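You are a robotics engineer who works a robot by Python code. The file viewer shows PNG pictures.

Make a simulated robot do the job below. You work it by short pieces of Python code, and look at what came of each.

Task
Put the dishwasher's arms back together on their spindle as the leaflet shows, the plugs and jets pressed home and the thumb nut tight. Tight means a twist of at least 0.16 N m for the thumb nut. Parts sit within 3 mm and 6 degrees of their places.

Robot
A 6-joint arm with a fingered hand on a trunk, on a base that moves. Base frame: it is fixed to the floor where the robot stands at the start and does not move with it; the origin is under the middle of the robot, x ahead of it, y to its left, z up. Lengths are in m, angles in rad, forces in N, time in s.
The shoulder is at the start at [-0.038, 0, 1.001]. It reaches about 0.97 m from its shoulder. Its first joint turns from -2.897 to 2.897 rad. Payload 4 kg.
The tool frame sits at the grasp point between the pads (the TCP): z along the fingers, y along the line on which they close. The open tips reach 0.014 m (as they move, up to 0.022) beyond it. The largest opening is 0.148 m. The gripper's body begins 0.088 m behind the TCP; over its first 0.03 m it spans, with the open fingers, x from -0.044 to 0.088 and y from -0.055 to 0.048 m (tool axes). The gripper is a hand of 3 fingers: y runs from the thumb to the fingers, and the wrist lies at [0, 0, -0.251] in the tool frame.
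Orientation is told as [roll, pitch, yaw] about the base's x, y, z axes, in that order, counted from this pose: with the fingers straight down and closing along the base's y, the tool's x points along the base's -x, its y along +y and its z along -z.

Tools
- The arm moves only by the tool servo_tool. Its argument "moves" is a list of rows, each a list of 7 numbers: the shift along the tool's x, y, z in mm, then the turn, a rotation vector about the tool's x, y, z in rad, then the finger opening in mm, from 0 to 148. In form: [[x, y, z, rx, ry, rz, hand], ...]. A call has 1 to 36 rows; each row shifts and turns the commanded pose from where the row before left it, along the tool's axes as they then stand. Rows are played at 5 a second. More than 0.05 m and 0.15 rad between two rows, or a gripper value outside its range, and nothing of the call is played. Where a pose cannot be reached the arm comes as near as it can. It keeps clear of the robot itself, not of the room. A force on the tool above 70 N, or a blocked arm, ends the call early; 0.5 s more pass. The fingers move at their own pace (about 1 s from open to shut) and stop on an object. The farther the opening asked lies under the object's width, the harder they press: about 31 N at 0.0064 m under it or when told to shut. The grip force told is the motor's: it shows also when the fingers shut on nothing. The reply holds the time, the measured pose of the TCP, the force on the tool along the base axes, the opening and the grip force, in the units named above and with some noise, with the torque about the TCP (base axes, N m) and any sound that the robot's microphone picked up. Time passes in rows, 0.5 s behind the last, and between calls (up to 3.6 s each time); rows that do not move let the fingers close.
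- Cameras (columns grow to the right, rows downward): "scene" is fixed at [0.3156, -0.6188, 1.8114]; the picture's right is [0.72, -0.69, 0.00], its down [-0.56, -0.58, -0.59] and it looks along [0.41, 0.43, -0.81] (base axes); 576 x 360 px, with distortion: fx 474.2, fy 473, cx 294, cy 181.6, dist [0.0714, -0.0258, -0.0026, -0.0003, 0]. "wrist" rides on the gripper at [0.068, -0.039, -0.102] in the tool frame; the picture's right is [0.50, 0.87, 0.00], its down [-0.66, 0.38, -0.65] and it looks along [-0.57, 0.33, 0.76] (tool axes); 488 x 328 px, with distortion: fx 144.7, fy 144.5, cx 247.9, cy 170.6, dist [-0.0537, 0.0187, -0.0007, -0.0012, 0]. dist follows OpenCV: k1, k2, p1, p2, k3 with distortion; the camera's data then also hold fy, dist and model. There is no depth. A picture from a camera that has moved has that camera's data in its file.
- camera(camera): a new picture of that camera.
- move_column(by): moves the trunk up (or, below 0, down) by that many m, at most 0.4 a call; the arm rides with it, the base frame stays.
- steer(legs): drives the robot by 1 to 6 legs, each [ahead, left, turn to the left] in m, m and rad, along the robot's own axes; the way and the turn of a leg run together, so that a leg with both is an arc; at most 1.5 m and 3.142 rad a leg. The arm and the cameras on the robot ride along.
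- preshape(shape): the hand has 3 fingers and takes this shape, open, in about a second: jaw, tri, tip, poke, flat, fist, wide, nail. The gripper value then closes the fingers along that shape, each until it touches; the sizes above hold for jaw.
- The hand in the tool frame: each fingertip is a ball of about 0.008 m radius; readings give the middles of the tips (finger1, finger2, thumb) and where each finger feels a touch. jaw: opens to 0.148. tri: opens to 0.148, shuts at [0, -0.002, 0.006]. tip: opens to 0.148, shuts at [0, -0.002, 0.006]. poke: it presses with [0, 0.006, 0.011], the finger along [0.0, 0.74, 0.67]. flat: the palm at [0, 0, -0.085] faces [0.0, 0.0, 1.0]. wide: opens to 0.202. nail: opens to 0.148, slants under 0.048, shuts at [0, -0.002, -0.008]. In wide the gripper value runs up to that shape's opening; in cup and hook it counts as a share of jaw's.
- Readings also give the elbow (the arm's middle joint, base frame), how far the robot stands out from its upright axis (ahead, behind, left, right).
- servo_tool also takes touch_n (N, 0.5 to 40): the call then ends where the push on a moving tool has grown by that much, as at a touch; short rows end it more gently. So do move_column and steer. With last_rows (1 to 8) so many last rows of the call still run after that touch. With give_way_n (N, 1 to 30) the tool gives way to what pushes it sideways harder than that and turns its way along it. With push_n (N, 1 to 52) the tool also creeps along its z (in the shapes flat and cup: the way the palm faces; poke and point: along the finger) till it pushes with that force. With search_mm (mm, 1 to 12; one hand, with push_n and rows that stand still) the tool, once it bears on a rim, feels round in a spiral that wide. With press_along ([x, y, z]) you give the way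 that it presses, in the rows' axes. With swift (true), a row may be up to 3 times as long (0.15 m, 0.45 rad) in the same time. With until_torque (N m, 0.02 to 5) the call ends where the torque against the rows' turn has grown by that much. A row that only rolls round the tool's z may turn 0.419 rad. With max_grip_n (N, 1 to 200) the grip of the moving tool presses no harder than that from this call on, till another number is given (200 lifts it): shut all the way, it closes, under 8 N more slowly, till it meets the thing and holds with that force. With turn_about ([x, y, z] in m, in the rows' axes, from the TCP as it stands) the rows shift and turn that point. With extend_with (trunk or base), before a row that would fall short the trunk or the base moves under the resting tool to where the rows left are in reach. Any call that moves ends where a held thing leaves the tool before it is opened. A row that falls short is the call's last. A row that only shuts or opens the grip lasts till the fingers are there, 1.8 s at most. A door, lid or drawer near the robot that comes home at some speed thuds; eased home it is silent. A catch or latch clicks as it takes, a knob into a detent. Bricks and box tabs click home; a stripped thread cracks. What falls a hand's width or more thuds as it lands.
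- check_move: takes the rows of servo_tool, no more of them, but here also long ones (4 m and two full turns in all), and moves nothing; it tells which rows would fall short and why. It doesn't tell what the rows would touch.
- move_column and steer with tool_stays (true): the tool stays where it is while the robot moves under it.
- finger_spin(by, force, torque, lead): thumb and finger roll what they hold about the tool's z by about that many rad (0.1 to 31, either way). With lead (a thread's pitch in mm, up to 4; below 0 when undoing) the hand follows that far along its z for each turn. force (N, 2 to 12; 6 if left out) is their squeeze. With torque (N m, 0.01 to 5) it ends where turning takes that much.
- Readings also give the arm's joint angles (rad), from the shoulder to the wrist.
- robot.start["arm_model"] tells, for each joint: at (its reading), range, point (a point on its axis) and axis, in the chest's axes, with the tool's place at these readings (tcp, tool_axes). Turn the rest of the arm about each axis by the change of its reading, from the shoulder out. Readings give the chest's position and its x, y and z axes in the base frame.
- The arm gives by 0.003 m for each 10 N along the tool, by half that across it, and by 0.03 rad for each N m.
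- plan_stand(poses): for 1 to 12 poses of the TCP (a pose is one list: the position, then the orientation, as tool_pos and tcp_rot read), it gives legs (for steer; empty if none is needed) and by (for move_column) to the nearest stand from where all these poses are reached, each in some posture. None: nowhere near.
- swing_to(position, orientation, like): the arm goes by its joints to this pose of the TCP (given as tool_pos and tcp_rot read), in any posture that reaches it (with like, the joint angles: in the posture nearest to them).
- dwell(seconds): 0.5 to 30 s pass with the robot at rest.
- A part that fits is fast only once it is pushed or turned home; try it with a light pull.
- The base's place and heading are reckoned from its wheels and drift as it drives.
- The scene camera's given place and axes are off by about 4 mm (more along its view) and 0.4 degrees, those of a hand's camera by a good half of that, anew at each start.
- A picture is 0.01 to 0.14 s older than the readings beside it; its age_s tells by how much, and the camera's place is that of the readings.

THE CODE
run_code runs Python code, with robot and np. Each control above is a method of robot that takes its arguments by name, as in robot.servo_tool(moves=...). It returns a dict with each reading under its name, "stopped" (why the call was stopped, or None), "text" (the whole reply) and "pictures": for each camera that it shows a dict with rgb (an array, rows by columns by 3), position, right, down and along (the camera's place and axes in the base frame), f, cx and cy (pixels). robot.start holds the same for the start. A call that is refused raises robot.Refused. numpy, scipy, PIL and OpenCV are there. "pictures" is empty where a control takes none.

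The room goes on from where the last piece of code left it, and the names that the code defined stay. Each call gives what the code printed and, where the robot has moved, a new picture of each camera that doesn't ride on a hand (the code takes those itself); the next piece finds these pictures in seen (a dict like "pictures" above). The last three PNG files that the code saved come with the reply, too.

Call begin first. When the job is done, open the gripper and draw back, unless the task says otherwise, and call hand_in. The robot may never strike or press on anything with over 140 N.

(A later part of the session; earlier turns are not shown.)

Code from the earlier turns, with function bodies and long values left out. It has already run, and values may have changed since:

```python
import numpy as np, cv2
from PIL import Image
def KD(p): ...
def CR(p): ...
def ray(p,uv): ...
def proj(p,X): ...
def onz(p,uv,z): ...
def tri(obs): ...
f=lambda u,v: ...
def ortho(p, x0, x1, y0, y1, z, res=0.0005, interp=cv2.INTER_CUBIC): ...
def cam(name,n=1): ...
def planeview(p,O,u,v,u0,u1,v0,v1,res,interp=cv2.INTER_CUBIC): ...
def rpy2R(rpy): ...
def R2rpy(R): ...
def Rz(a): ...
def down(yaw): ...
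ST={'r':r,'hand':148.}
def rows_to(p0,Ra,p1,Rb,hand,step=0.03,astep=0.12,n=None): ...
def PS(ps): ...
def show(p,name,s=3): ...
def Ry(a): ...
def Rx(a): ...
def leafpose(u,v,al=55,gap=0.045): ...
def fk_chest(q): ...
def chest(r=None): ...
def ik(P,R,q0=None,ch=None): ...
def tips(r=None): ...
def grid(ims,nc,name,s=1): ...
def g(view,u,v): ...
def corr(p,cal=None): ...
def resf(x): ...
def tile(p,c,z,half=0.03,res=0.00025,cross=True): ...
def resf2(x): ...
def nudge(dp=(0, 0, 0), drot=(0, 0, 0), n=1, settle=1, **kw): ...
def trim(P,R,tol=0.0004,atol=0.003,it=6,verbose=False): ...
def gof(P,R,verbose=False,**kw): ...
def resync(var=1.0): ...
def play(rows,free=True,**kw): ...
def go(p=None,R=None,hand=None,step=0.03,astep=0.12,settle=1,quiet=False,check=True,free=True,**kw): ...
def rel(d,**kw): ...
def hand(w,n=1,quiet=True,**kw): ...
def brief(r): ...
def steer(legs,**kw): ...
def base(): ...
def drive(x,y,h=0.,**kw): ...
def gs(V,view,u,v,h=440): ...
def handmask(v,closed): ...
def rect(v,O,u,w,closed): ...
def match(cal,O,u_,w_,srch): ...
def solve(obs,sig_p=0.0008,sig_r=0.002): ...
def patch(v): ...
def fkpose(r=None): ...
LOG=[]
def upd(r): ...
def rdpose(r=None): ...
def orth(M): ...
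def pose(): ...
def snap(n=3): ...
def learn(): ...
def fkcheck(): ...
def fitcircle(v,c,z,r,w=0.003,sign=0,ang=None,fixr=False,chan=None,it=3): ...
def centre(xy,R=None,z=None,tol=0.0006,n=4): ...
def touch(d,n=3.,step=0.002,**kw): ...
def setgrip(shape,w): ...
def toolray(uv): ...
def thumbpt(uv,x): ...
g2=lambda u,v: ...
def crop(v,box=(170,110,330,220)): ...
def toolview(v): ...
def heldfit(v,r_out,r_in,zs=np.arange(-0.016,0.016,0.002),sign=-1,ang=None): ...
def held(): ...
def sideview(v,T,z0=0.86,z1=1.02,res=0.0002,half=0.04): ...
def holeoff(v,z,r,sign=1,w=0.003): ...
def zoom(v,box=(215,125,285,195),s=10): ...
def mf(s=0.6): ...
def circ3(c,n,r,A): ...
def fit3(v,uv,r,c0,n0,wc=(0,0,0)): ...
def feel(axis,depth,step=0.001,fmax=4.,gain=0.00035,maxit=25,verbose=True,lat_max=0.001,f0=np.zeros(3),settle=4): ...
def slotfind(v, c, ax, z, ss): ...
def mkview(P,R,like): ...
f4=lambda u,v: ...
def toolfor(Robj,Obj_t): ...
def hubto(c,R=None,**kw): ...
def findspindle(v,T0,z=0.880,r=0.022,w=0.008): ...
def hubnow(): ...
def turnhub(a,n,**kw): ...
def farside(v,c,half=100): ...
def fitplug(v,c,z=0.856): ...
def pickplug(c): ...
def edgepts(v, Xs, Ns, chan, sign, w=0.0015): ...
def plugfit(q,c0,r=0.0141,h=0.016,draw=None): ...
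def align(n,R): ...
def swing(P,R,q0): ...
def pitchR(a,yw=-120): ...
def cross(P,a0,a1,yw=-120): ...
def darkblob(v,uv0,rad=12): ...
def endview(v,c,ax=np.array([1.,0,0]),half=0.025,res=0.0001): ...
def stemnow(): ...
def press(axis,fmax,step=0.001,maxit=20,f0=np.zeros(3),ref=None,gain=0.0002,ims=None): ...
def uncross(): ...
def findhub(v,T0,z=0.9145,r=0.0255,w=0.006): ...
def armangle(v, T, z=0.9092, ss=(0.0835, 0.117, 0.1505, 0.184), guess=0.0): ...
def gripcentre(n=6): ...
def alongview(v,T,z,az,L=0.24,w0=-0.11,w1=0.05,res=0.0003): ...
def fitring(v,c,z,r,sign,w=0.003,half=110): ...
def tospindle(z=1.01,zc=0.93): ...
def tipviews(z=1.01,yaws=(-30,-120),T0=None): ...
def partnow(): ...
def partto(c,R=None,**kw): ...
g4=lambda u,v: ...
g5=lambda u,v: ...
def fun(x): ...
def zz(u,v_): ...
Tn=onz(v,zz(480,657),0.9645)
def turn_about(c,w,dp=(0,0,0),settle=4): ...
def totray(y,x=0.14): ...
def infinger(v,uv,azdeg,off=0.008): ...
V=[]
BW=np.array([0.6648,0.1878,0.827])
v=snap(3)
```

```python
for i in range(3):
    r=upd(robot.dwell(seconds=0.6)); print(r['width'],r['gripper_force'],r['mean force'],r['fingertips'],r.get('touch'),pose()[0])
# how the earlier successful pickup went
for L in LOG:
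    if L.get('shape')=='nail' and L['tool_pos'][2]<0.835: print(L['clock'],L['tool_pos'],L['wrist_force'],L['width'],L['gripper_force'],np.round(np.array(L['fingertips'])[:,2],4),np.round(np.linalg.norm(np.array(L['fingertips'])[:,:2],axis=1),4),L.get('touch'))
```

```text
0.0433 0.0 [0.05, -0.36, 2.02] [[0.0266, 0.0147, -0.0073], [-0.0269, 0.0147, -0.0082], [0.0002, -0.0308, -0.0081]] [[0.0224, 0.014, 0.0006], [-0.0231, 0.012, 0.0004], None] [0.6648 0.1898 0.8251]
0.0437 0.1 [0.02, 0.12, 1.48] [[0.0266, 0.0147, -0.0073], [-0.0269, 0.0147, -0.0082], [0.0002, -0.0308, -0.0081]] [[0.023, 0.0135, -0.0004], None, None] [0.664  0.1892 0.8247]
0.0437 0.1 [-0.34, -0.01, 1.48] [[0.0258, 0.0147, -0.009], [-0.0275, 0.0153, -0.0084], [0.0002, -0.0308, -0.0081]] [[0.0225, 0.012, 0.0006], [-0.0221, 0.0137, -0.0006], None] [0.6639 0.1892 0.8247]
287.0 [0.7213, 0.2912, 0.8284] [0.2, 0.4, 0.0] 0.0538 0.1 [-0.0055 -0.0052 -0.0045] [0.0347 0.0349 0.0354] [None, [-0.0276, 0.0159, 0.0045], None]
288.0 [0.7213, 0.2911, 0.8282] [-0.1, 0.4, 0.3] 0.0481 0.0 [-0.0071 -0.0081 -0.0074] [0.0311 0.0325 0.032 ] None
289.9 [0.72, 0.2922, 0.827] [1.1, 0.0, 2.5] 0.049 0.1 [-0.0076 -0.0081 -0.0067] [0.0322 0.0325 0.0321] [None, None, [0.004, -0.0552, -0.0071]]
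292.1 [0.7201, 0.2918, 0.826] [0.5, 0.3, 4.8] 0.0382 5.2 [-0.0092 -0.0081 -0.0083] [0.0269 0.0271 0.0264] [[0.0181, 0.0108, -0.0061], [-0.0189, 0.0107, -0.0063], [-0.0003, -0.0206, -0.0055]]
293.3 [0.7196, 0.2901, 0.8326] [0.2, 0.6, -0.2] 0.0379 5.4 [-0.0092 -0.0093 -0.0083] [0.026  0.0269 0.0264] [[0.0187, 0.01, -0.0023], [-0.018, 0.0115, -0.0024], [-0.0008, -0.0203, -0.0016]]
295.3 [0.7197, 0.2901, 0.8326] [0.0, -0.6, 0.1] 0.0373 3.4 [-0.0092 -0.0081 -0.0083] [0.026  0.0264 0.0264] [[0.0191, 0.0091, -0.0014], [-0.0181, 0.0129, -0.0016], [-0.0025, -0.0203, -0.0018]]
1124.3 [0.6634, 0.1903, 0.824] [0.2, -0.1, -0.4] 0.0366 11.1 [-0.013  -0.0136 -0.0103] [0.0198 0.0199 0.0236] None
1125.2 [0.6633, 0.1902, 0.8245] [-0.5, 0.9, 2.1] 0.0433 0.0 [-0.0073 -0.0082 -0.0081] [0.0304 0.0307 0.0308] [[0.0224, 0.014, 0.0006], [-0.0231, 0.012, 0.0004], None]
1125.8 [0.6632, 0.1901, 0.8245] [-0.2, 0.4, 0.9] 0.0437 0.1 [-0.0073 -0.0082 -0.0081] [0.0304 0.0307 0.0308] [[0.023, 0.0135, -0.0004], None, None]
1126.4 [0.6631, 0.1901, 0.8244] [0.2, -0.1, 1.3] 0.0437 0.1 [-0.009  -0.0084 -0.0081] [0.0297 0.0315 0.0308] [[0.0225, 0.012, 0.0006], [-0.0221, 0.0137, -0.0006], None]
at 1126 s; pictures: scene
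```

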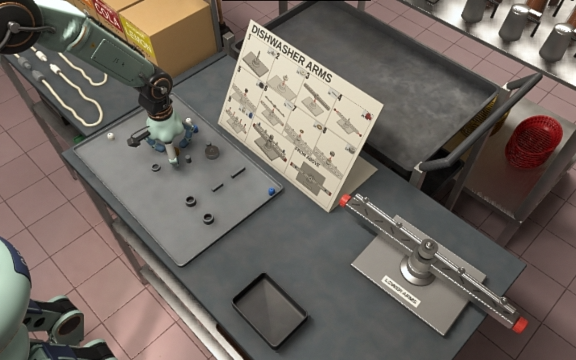

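```python
v=snap(2); print(fitcircle(v,BW,0.827,0.0088,chan=[1,0,-1],sign=1))
r=upd(robot.servo_tool(moves=[[0,0,0,0,0,0,45.]]*5,push_n=3)); brief(r); print(tips())
r=upd(robot.servo_tool(moves=[[0,0,0,0,0,0,0.]]*3,push_n=3,max_grip_n=5)); ST['hand']=0.; brief(r); print(tips())
resync()
v1=snap(2)
r=upd(robot.dwell(seconds=0.6)); brief(r)
grid([cv2.resize(x['rgb'][120:200,196:296],None,fx=8,fy=8,interpolation=cv2.INTER_CUBIC) for x in (v,v1)],2,'w2.png')
```

```text
(array([0.6662, 0.1888, 0.827 ]), np.float64(0.008579827064416153), 8.905626244699351e-05)
clock=1127.9 tool_pos=[0.6633, 0.19, 0.8244] tcp_rot=[-0.001, 0.0, -0.524] wrist_force=[0.9, -0.3, 2.9] mean force=[0.22, 0.1, 2.61] wrist_torque=[0.04, 0.0, -0.03] width=0.0436 gripper_force=0.0 | stopped: None
   > touch: [[0.023, 0.0132, 0.0003], [-0.0231, 0.0106, -0.0002], -]
[[ 0.0258  0.0147 -0.009 ]
 [-0.0263  0.0146 -0.0082]
 [ 0.0002 -0.0308 -0.0081]]
clock=1129.0 tool_pos=[0.6632, 0.1903, 0.8243] tcp_rot=[-0.001, 0.0, -0.524] wrist_force=[0.8, 0.8, 3.9] mean force=[0.06, -0.15, 2.78] wrist_torque=[0.04, 0.02, -0.01] width=0.03 gripper_force=5.2 | stopped: None
   > touch: [[0.0153, 0.0091, -0.0044], [-0.0148, 0.0088, -0.0034], [-0.0003, -0.0165, -0.0045]]
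[[ 0.0199  0.0107 -0.0083]
 [-0.0185  0.0114 -0.0079]
 [-0.0007 -0.0221 -0.0077]]
clock=1129.6 tool_pos=[0.6632, 0.1904, 0.8242] tcp_rot=[-0.001, 0.0, -0.524] wrist_force=[0.6, 0.4, 3.0] mean force=[0.74, 0.72, 2.78] wrist_torque=[0.0, 0.04, -0.02] width=0.0312 gripper_force=5.2 | stopped: None
   > touch: [[0.0156, 0.0085, -0.0047], [-0.0145, 0.0085, -0.0037], [0.0001, -0.0169, -0.0023]]
at 1130 s; pictures: scene, w2.png
```

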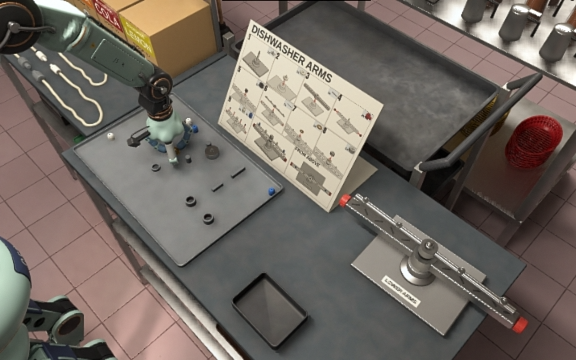

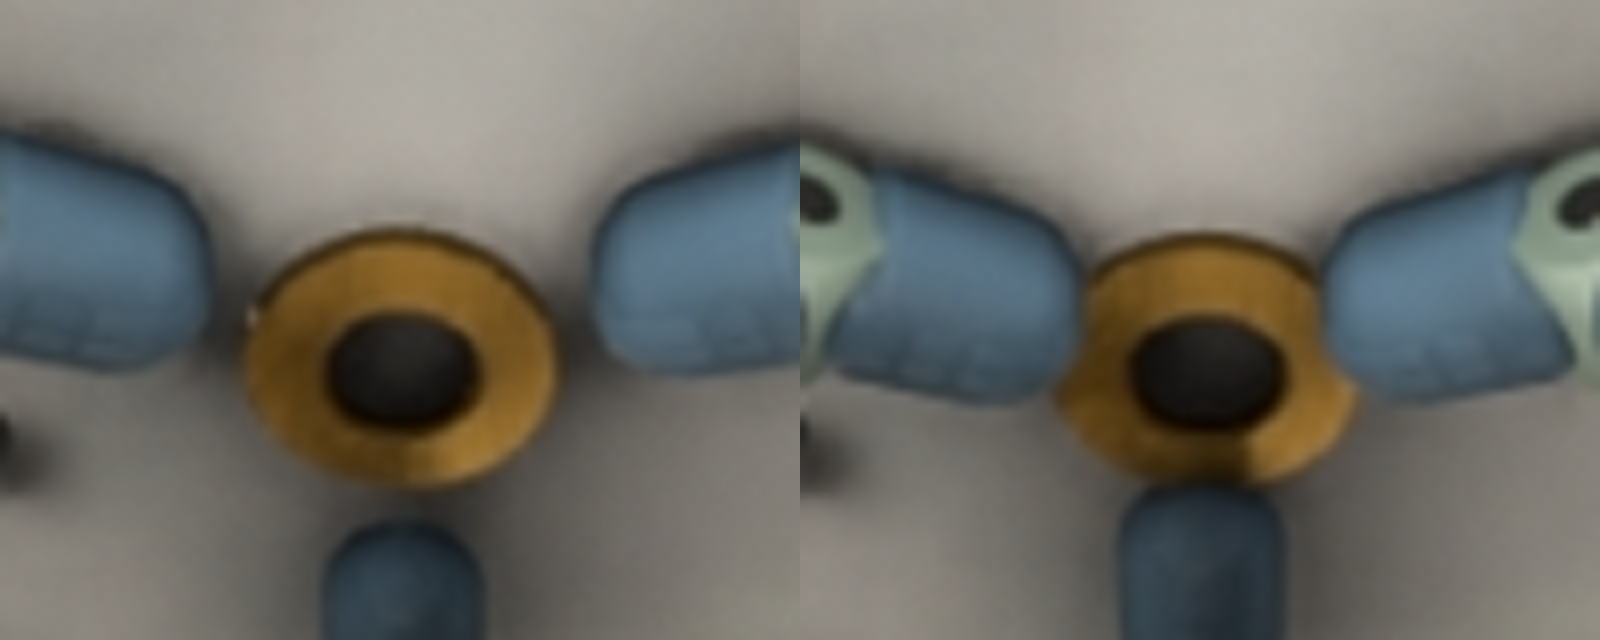

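```python
r=rel([0,0,0.007],step=0.0015,settle=3); print(held())
v=snap(2)
r=upd(robot.dwell(seconds=1.5)); print(held())
v1=snap(2)
grid([cv2.resize(x['rgb'][120:200,196:296],None,fx=8,fy=8,interpolation=cv2.INTER_CUBIC) for x in (v,v1)],2,'w2.png')
```

```text
clock=1131.3 tool_pos=[0.6634, 0.1882, 0.8317] tcp_rot=[-0.001, 0.0, -0.524] wrist_force=[0.7, -0.6, -1.1] mean force=[0.35, 0.58, -0.29] wrist_torque=[0.01, 0.03, -0.02] width=0.0299 gripper_force=5.3 | stopped: None
   > touch: [[0.015, 0.0079, -0.0011], [-0.0139, 0.0086, -0.0016], [-0.0002, -0.0165, -0.0017]]
(0.0299, 5.3, [[0.015, 0.0079, -0.0011], [-0.0139, 0.0086, -0.0016], [-0.0002, -0.0165, -0.0017]])
(0.0299, 5.1, [[0.0144, 0.0081, -0.0019], [-0.0149, 0.0077, -0.0026], [-0.0002, -0.0181, -0.0024]])
at 1133 s; pictures: scene, w2.png
```

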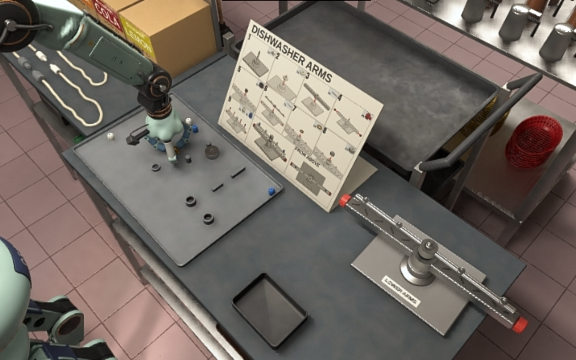

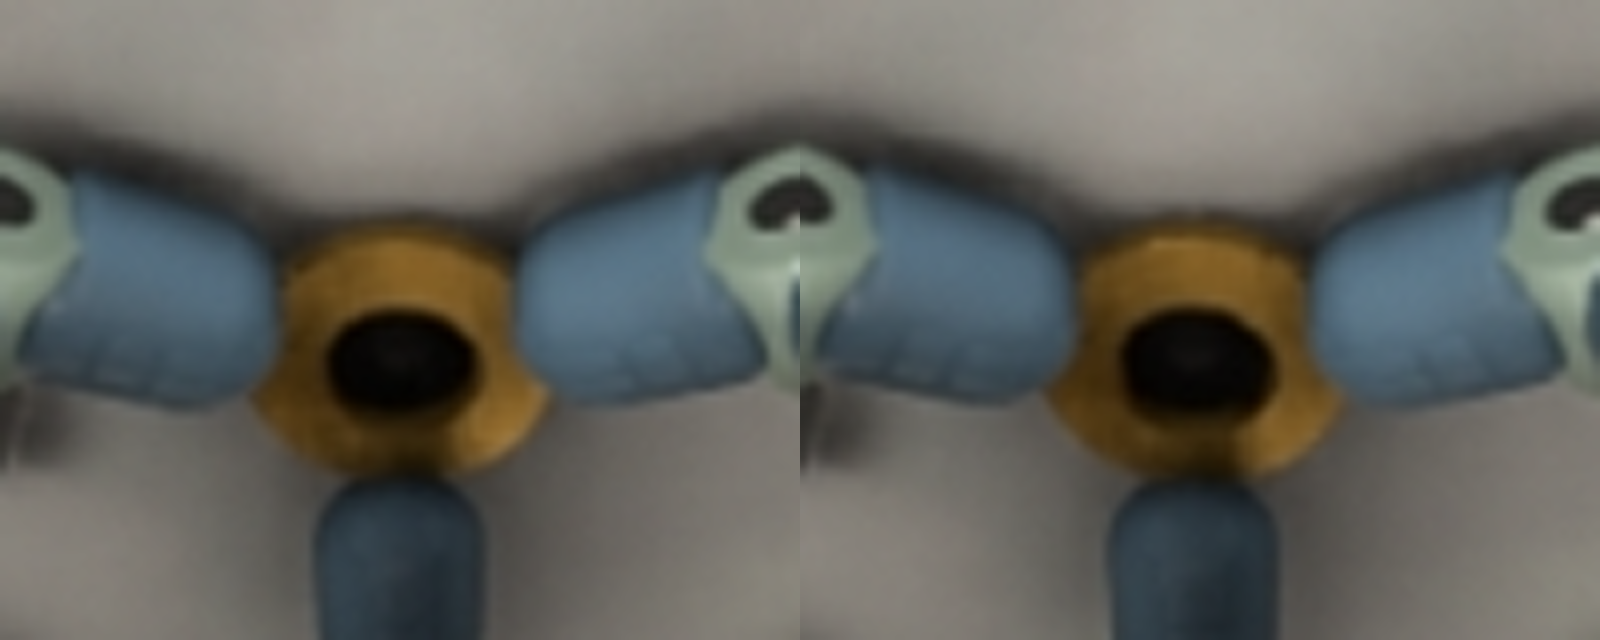

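```python
rel([0,0,0.03],step=0.005,quiet=True); print(held())
r=upd(robot.dwell(seconds=3)); print(held())
v0=snap(2)
assert held()[0]>0.027
rel([0,0,0.05],step=0.01,quiet=True); print(held())
tospindle(1.01,0.92); print(held())
T=Tn.copy()
V=tipviews(1.01,(-120,-30)); print(held())
grid([cv2.resize(x['rgb'][100:200,196:296],None,fx=6,fy=6,interpolation=cv2.INTER_CUBIC) for x in (v0,V[0],V[1])],3,'w2.png')
```

```text
(0.0299, 5.1, [[0.0152, 0.0084, -0.0024], [-0.0143, 0.0066, -0.0016], [0.0001, -0.0179, -0.0017]])
(0.03, 4.9, [[0.0153, 0.0076, -0.0027], [-0.0152, 0.0079, -0.0019], [-0.0001, -0.0168, -0.003]])
(0.03, 5.3, [[0.0155, 0.0085, -0.0024], [-0.0149, 0.007, -0.0018], [-0.0002, -0.0169, -0.0023]])
dt 6.1 base [0.1479, -0.4883, -0.027] [0.54, 0.26, 0.35, 0.26] [-0.309, 0.008]
clock=1147.5 tool_pos=[0.6183, -0.5042, 0.9201] tcp_rot=[0.0, 0.001, -1.08] wrist_force=[0.6, 0.1, -1.3] wrist_torque=[-0.01, -0.03, -0.04] width=0.0283 gripper_force=3.3 | stopped: None
   > touch: [[0.0151, 0.0079, -0.0016], [-0.0155, 0.0096, -0.0014], [-0.0006, -0.0173, -0.0012]]
dt 1.3 base [0.164, -0.4806, 0.005] [0.54, 0.26, 0.349, 0.26] [-0.309, 0.008]
clock=1148.8 tool_pos=[0.6335, -0.4816, 0.9201] tcp_rot=[0.0, 0.001, -1.052] wrist_force=[0.1, 0.1, -0.2] wrist_torque=[0.01, 0.01, 0.02] width=0.028 gripper_force=4.2 | stopped: None
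   > touch: [[0.0151, 0.0079, -0.0009], [-0.0141, 0.0087, -0.0016], [-0.0001, -0.0178, -0.0009]]
(0.0276, 5.3, [[0.016, 0.0077, -0.0013], [-0.0146, 0.0092, -0.0007], [-0.0002, -0.0169, -0.0004]])
(0.0277, 5.4, [[0.0151, 0.0084, -0.0008], [-0.0138, 0.0091, -0.0007], [0.0, -0.0164, -0.0012]])
at 1157 s; pictures: scene, t.png, w2.png
```

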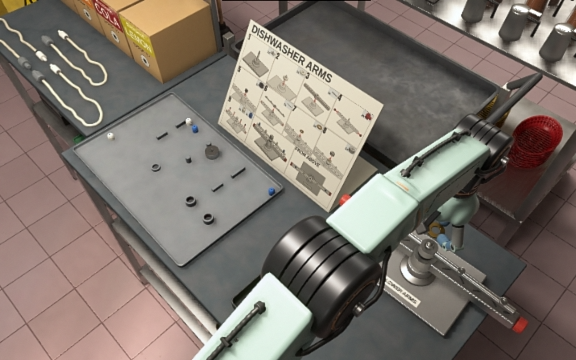

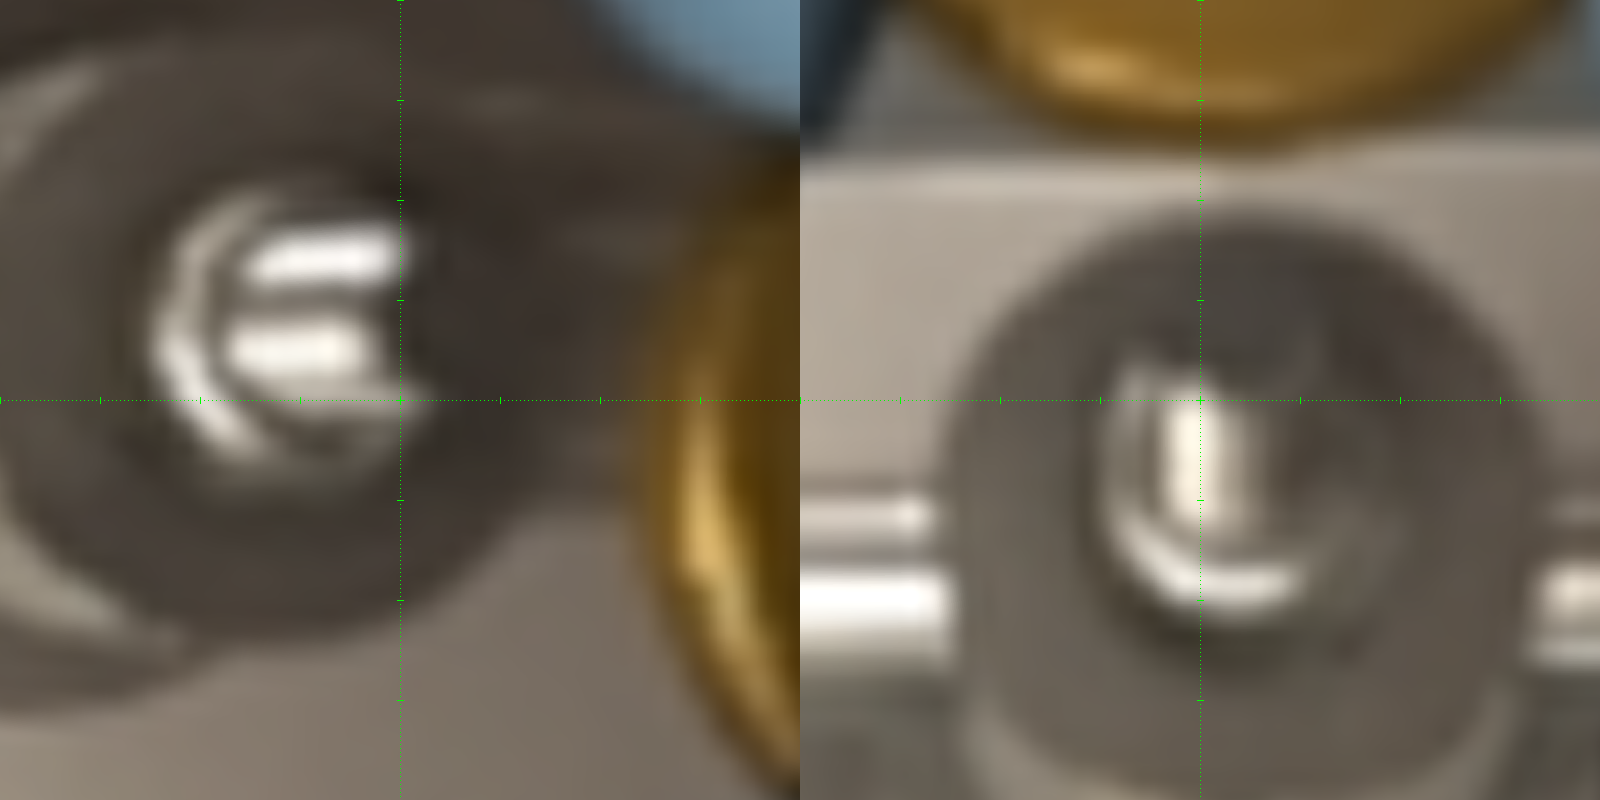

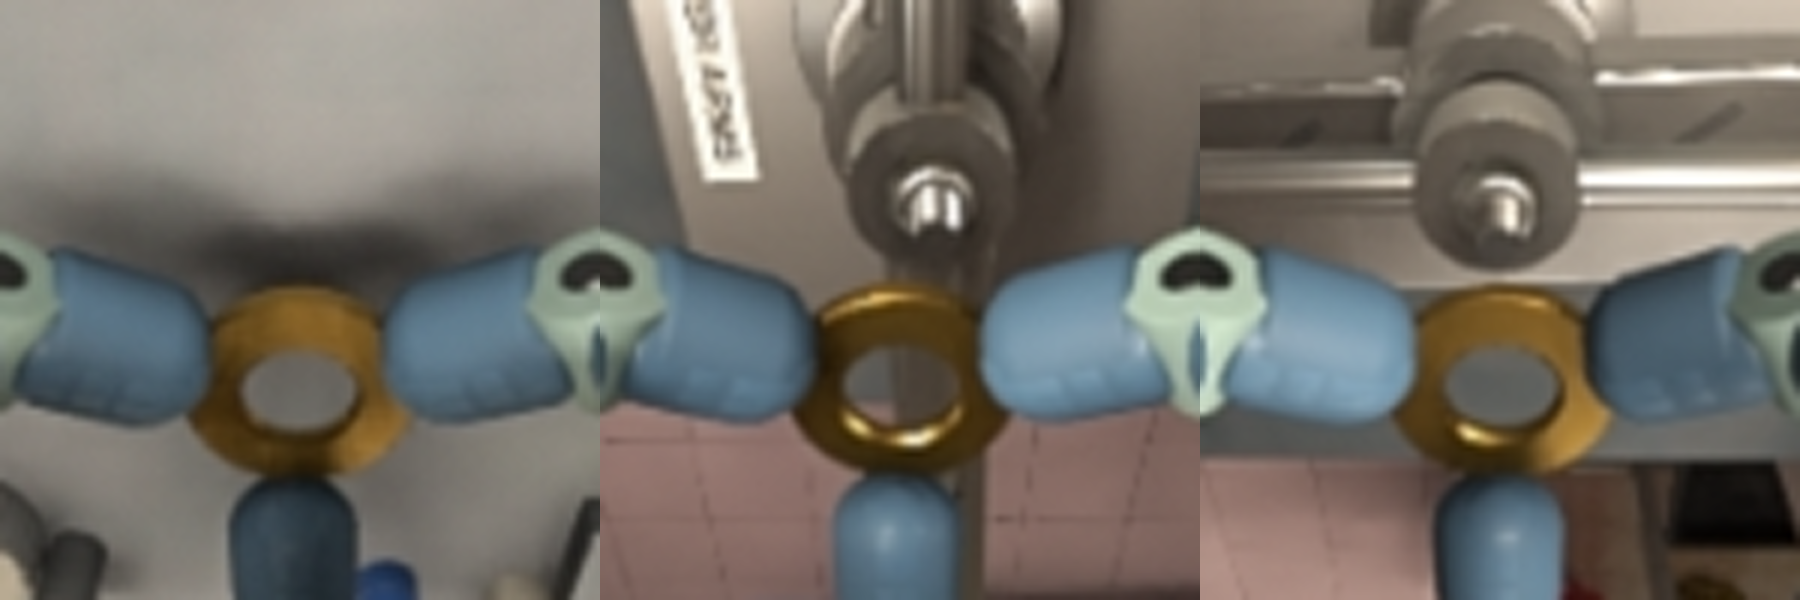

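```python
T=np.array([0.8368,-0.4919,0.9645])
go([T[0],T[1],0.975],down(np.radians(-28)),step=0.006,quiet=True,settle=3); print(pose()[0],held())
va=snap(2)
r=touch([0,0,-0.02],n=1.5,step=0.001); print(held())
vb=snap(3)
grid([cv2.resize(x['rgb'][120:210,196:296],None,fx=8,fy=8,interpolation=cv2.INTER_CUBIC) for x in (va,vb)],2,'w2.png')
```

```text
[ 0.8364 -0.4918  0.9758] (0.028, 3.7, [[0.0144, 0.0072, -0.0011], [-0.0138, 0.0091, 0.0002], [-0.0008, -0.0166, -0.001]])
clock=1162.9 tool_pos=[0.8377, -0.4929, 0.9564] tcp_rot=[0.008, 0.002, -0.489] wrist_force=[-0.8, -0.5, 0.2] wrist_torque=[-0.03, 0.01, 0.0] width=0.0281 gripper_force=4.9 | stopped: None
   > touch: [[0.0149, 0.0074, -0.0011], [-0.0143, 0.0088, -0.0014], [-0.001, -0.0169, -0.0017]]
   fk [ 0.8375 -0.4919  0.9553]
(0.0281, 4.9, [[0.0149, 0.0074, -0.0011], [-0.0143, 0.0088, -0.0014], [-0.001, -0.0169, -0.0017]])
at 1163 s; pictures: scene, w2.png
```

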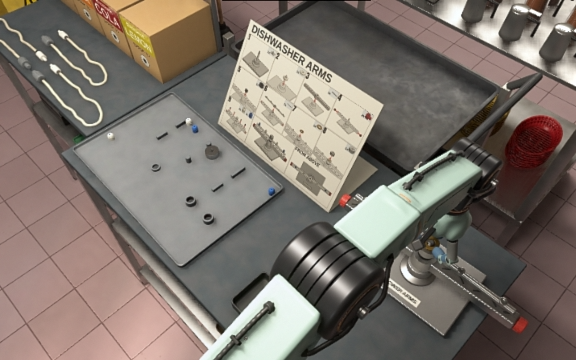

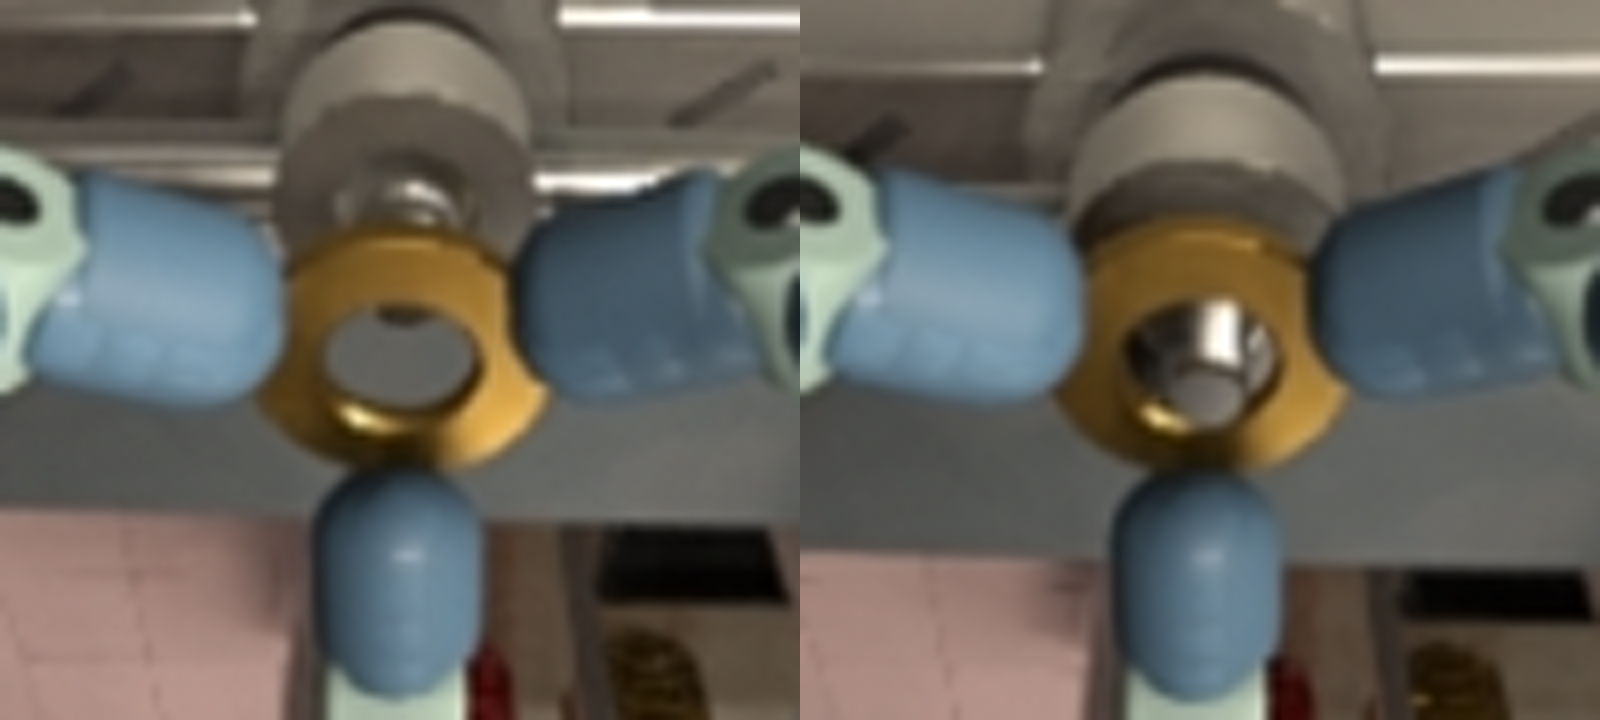

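```python
F1=mf(1.5); print(F1)
ims=[]
r=nudge((-0.0007,0,0),settle=2); resync()
for i in range(12):
    r=nudge((0,0,-0.001),settle=4); F=np.array(r['mean force'])-F1
    print(pose()[0],np.round(F,1),held())
    if i%2==1 or F[2]>1.2: ims.append(snap(2))
    if F[2]>1.2 or np.linalg.norm(F[:2])>1.2: break
resync()
ims.append(snap(3))
grid([cv2.resize(x['rgb'][120:210,196:296],None,fx=5,fy=5,interpolation=cv2.INTER_CUBIC) for x in ims],3,'w2.png')
```

```text
[ 0.03  0.09 -0.21]
[ 0.8369 -0.4912  0.9557] [-0.2  0.4  0.1] (0.0281, 4.7, [[0.0158, 0.0065, -0.001], [-0.0143, 0.0092, -0.0011], [-0.0008, -0.0166, -0.0006]])
[ 0.8373 -0.4912  0.9543] [-0.2  0.1  0.4] (0.0281, 5.3, [[0.0147, 0.0068, -0.0008], [-0.0136, 0.0086, 0.0001], [-0.0009, -0.0168, -0.0015]])
[ 0.8372 -0.4912  0.9523] [ 0.2 -0.3  0.1] (0.0281, 5.3, [[0.0145, 0.0068, -0.0005], [-0.0138, 0.0095, -0.001], [-0.0012, -0.017, -0.001]])
[ 0.8372 -0.4912  0.9523] [-0.1 -0.2 -0.3] (0.0281, 4.9, [[0.0146, 0.0076, -0.0007], [-0.0138, 0.008, -0.0011], [-0.0011, -0.0181, -0.0008]])
[ 0.8365 -0.4919  0.952 ] [-0.2 -0.   0.1] (0.0281, 5.3, [[0.0146, 0.0081, -0.0016], [-0.0143, 0.0078, -0.0014], [-0.001, -0.0178, -0.0007]])
[ 0.8359 -0.4919  0.9499] [-0.  -0.2  0. ] (0.0281, 4.7, [[0.015, 0.0084, -0.0003], [-0.0144, 0.0078, -0.0016], [-0.0012, -0.0176, -0.001]])
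[ 0.837  -0.4912  0.9495] [-0.2  0.3 -0.2] (0.0281, 4.8, [[0.0159, 0.008, -0.0004], [-0.0145, 0.008, -0.0003], [-0.0012, -0.0178, -0.0006]])
[ 0.8371 -0.4913  0.9483] [ 0.2 -0.2  0.9] (0.0284, 5.1, [[0.0148, 0.0084, -0.0007], [-0.0148, 0.0083, -0.001], [-0.0004, -0.0183, -0.0014]])
[ 0.8382 -0.4929  0.948 ] [1.3 1.  2.7] (0.0285, 5.5, [[0.0163, 0.0089, -0.0012], [-0.0137, 0.0089, -0.0022], [-0.0006, -0.0167, -0.0007]])
at 1175 s; pictures: scene, w2.png
```

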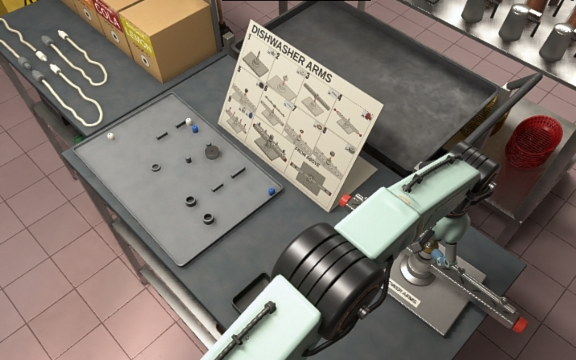

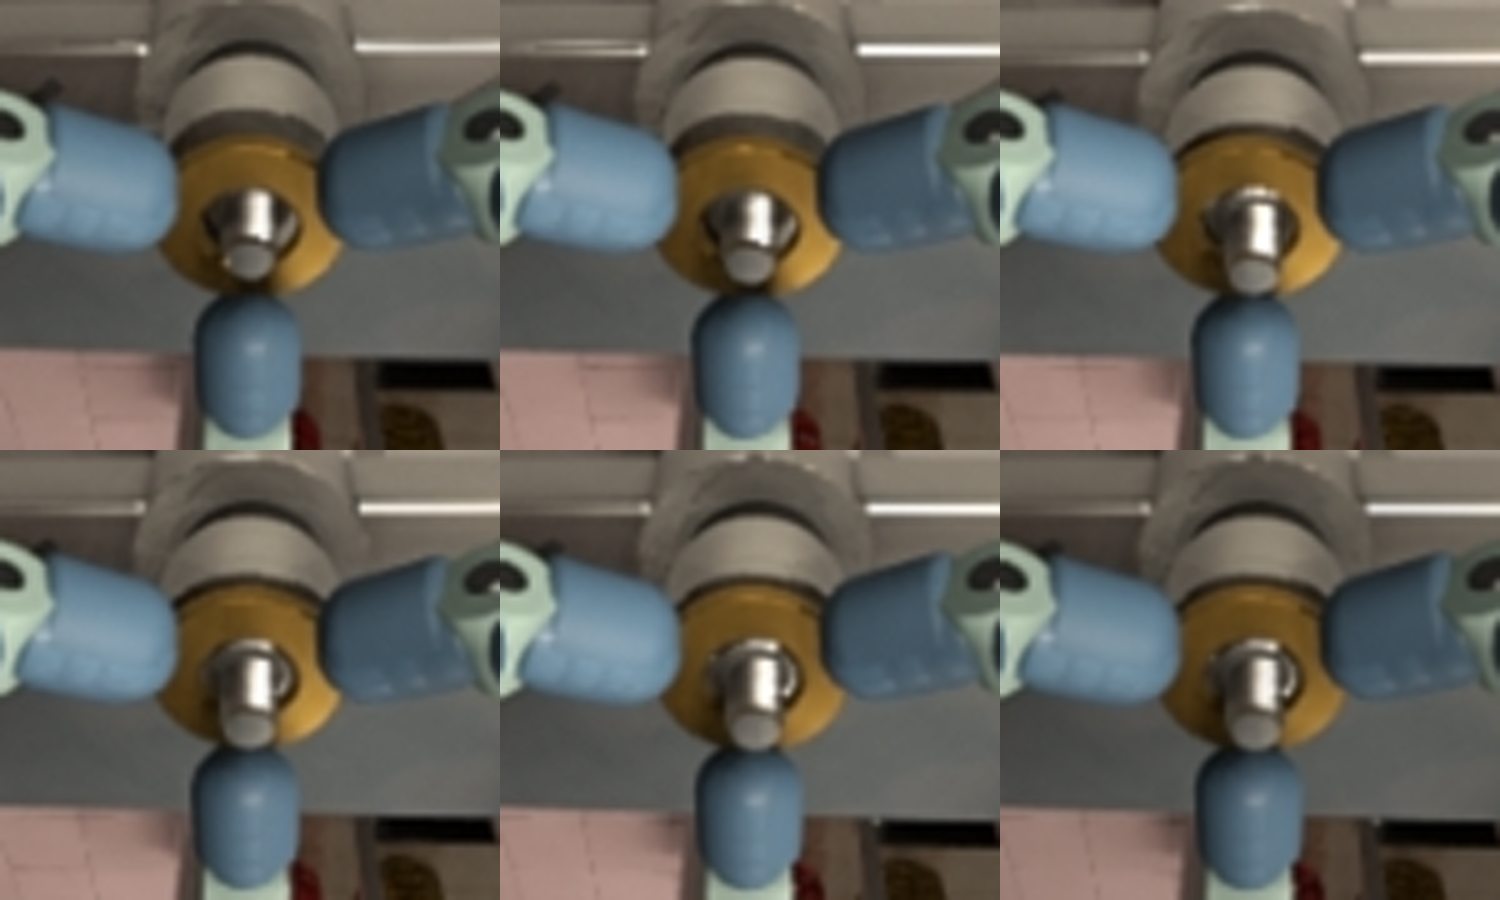

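```python
r=hand(45,3); print(held(), r['wrist_force'])
r=upd(robot.dwell(seconds=0.8)); print(held(), r['mean force'])
va=snap(3)
resync(); rel([0,0,0.025],step=0.006,quiet=True,settle=2)
vb=snap(4)
hand(80,1)
go([T[0],T[1],0.985],down(np.radians(-120)),step=0.02,quiet=True,settle=2); vc=snap(4)
grid([cv2.resize(x['rgb'][110:210,196:296],None,fx=6,fy=6,interpolation=cv2.INTER_CUBIC) for x in (va,vb,vc)],3,'w2.png')
for x in (va,vb,vc): print(fitcircle(x,T,0.949,0.017,chan=[1,0,-1],sign=-1))
```

```text
(0.047, 0.1, None) [-0.2, 1.1, -0.6]
(0.047, 0.1, None) [0.47, -0.04, 0.07]
(array([ 0.8379, -0.492 ,  0.949 ]), np.float64(0.016807372946332277), 0.00027858174998456747)
(array([ 0.8383, -0.4918,  0.949 ]), np.float64(0.016722725061847337), 0.00030295122352153384)
(array([ 0.8376, -0.4908,  0.949 ]), np.float64(0.01713738967026357), 0.00017744030842513359)
at 1183 s; pictures: scene, w2.png
```

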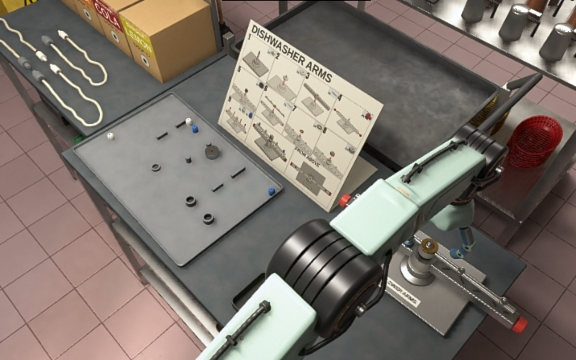

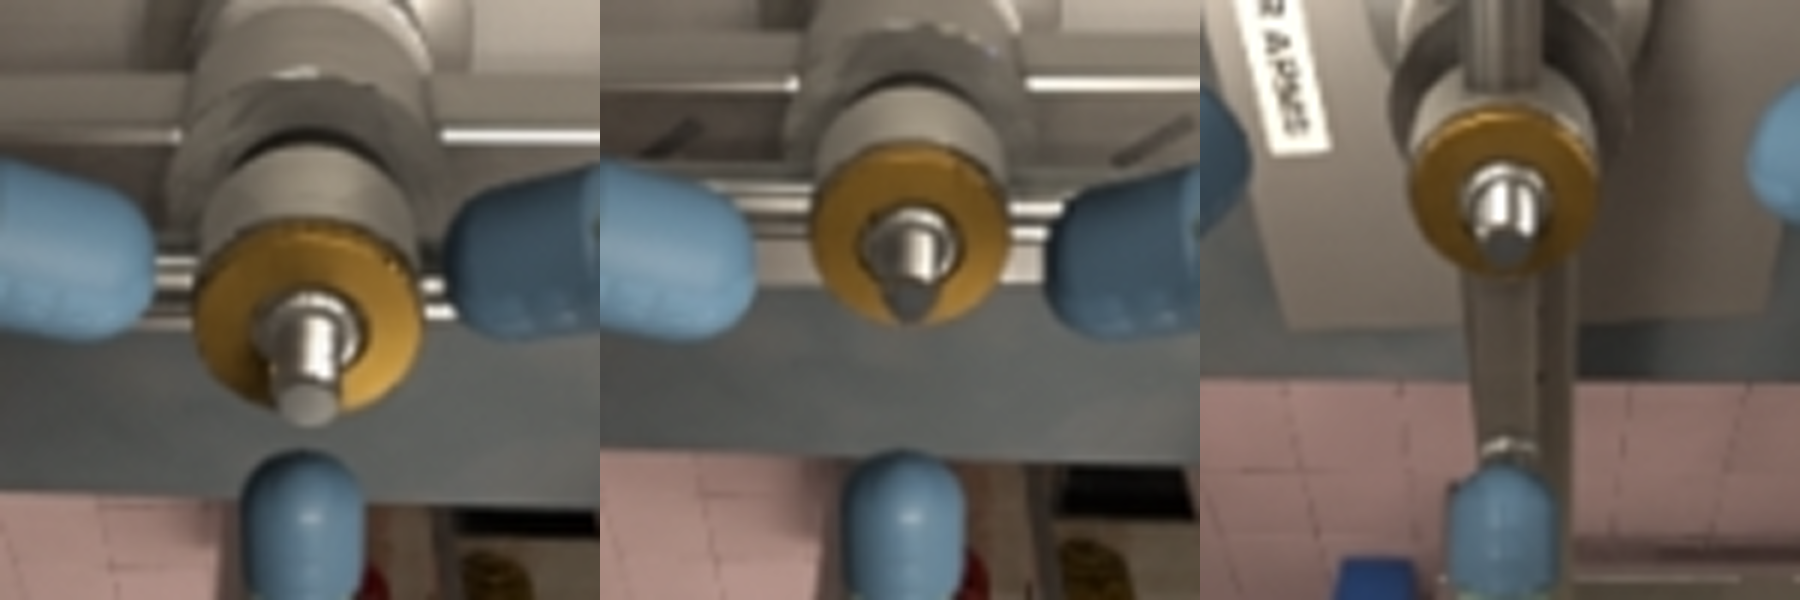

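```python
T=np.array([0.8374,-0.4918,0.9645])
totray(0.115)
setgrip('tip',80)
NU=np.array([0.729,0.112,0.843])
V=[]
for yw in (-120,-30):
    go([NU[0],NU[1],0.895],down(np.radians(yw)),step=0.025,quiet=True,settle=2); V.append(snap(4))
grid([tile(v,NU,0.843,0.04,0.0001) for v in V],2,'t.png')
show(V[1],'w.png',3)
```

```text
dt 5.6 base [0.1459, 0.1137, -0.003] [0.544, 0.26, 0.349, 0.26] [-0.309, 0.008]
clock=1191.8 tool_pos=[0.6158, 0.1083, 1.0108] tcp_rot=[0.002, -0.004, -1.054] wrist_force=[-0.4, 0.8, 1.2] wrist_torque=[0.04, 0.01, 0.0] width=0.0799 gripper_force=0.1 | stopped: None
[ 0.1459  0.1137 -0.003 ]
tip width 0.0795 [[0.0406, 0.024, 0.0053], [-0.0412, 0.0241, 0.0058], [-0.0002, -0.0483, 0.0065]]
at 1201 s; pictures: scene, t.png, w.png
```

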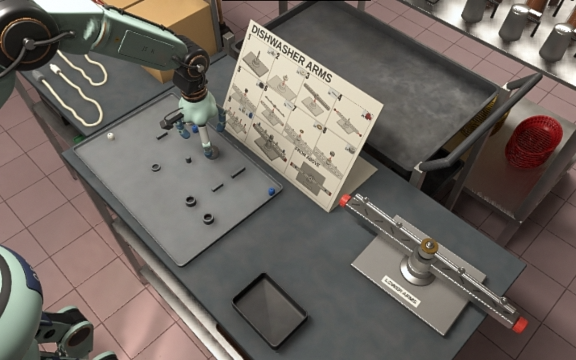

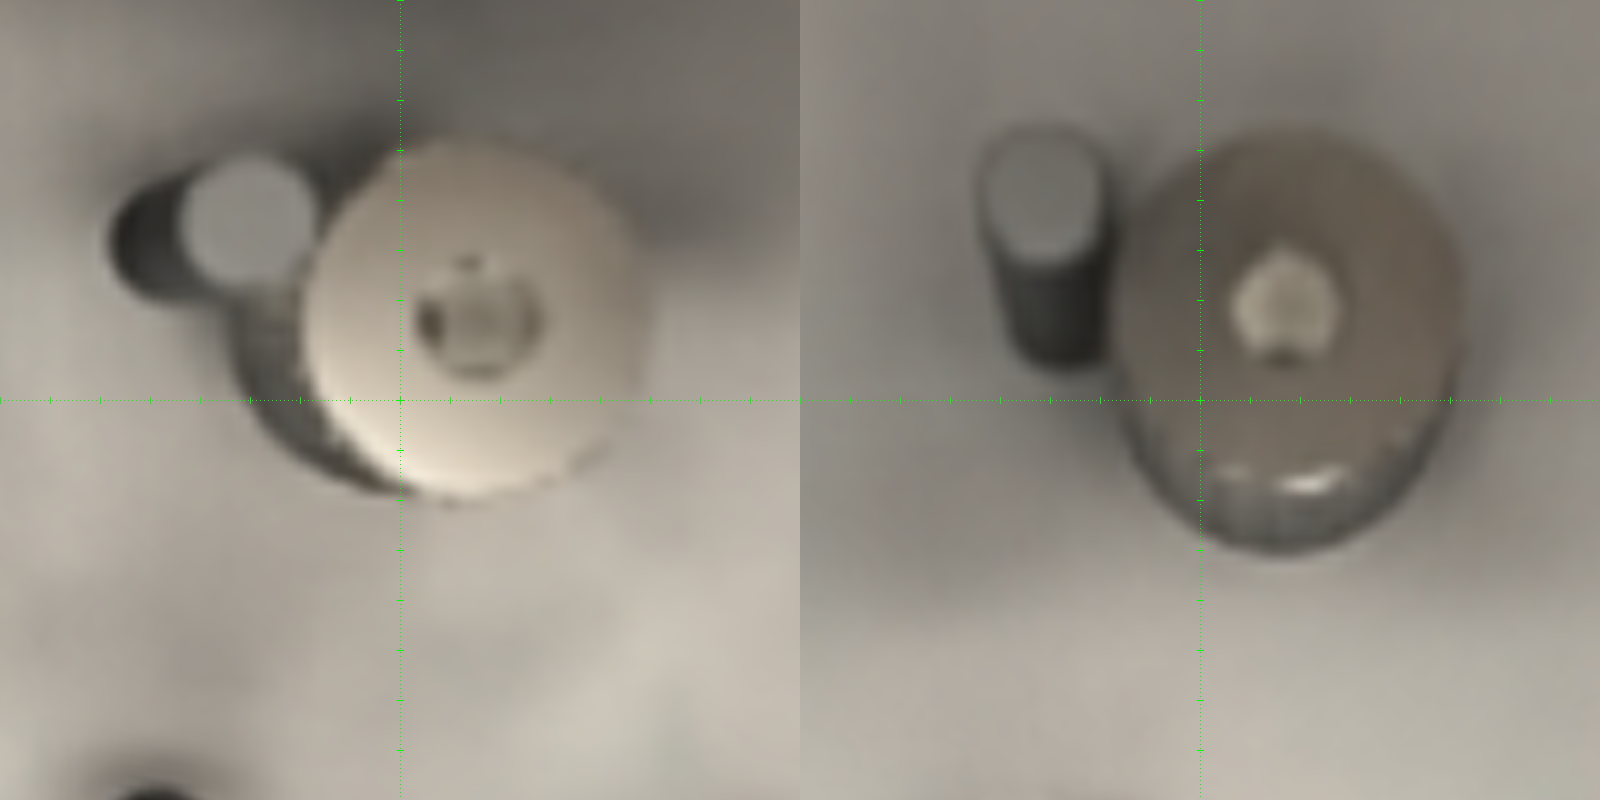

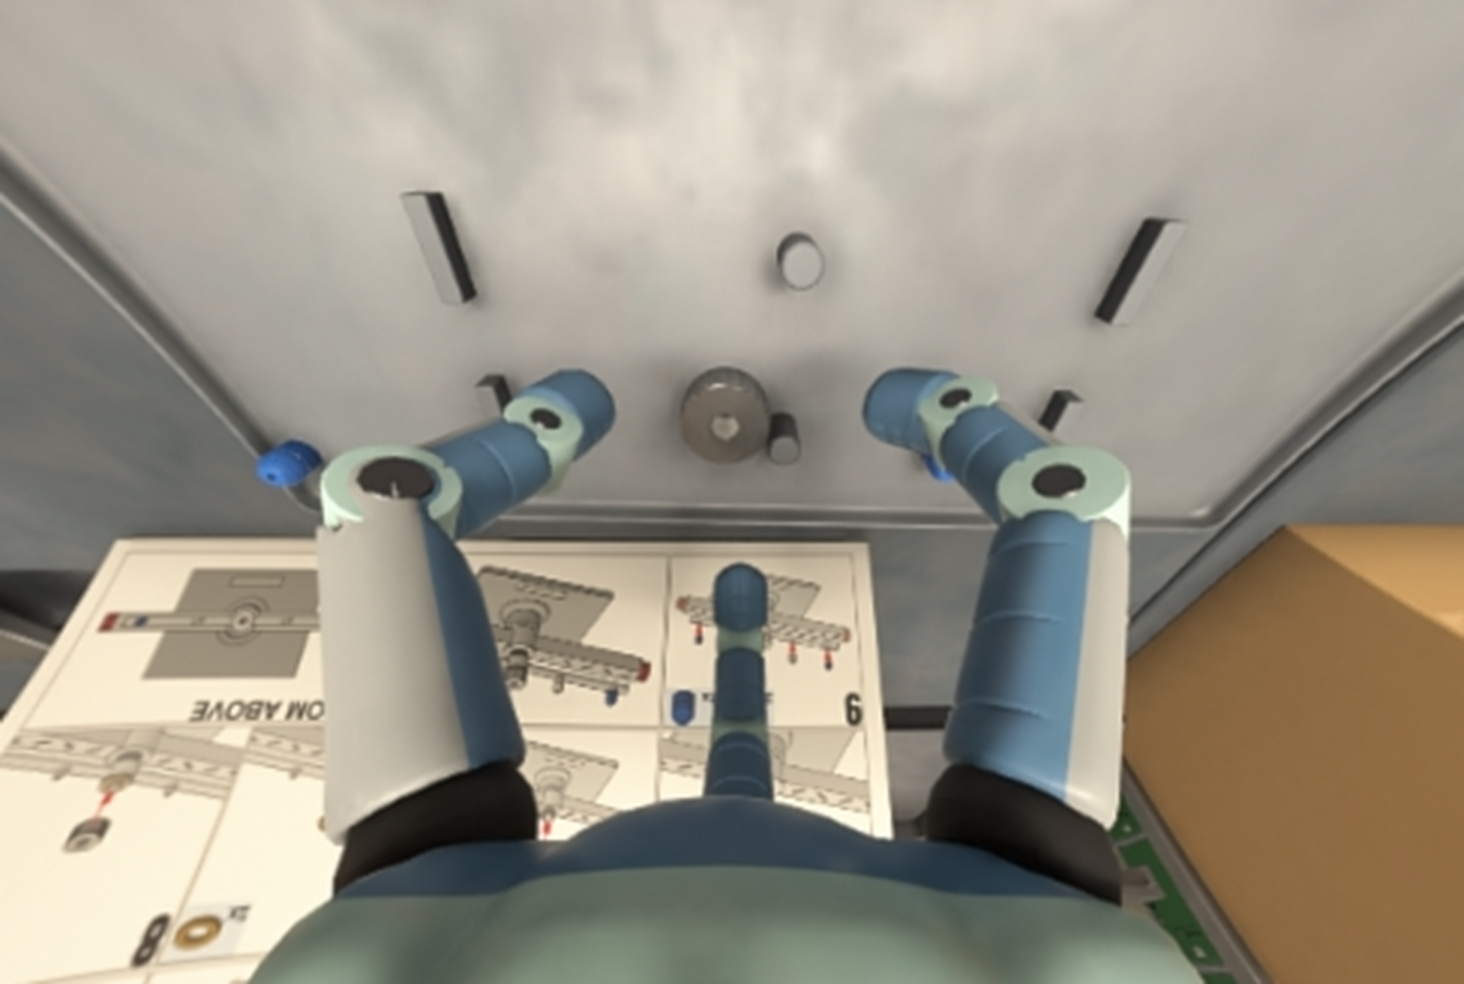

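```python
NU=np.array([0.7372,0.1036,0.843])
setgrip('tip',52)
go([NU[0],NU[1],0.868],down(np.radians(-23)),step=0.01,quiet=True,settle=2)
resync(); 
r=go([NU[0],NU[1],0.8415],down(np.radians(-23)),step=0.002,settle=2,touch_n=3)
va=snap(2); print(pose()[0],tips())
r=hand(0,3,max_grip_n=10); brief(r); print(tips())
vb=snap(2)
grid([cv2.resize(x['rgb'][110:210,186:306],None,fx=6,fy=6,interpolation=cv2.INTER_CUBIC) for x in (va,vb)],2,'w2.png')
```

```text
tip width 0.0521 [[0.029, 0.0172, 0.0063], [-0.0293, 0.0166, 0.0061], [0.0006, -0.0341, 0.0055]]
clock=1208.1 tool_pos=[0.736, 0.1032, 0.8441] tcp_rot=[-0.001, -0.002, -0.4] wrist_force=[-0.2, -0.7, -0.3] mean force=[-0.11, 0.13, 0.19] wrist_torque=[0.02, 0.0, -0.02] width=0.0521 gripper_force=0.1 | stopped: None
[0.7367 0.1015 0.8424] [[ 0.029   0.0172  0.0063]
 [-0.0293  0.0166  0.0061]
 [ 0.0006 -0.0341  0.0055]]
clock=1209.9 tool_pos=[0.7359, 0.1043, 0.8436] tcp_rot=[-0.001, -0.002, -0.4] wrist_force=[0.9, 0.2, 0.6] mean force=[0.07, 0.09, 0.08] wrist_torque=[0.0, 0.0, 0.03] width=0.0306 gripper_force=9.9 | stopped: None
   > touch: [[0.0155, 0.0097, 0.0057], [-0.0167, 0.0086, 0.0057], [0.0, -0.015, 0.0051]]
[[ 0.0197  0.0113  0.0062]
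 [-0.021   0.0123  0.0062]
 [-0.0008 -0.0212  0.005 ]]
at 1210 s; pictures: scene, w2.png
```

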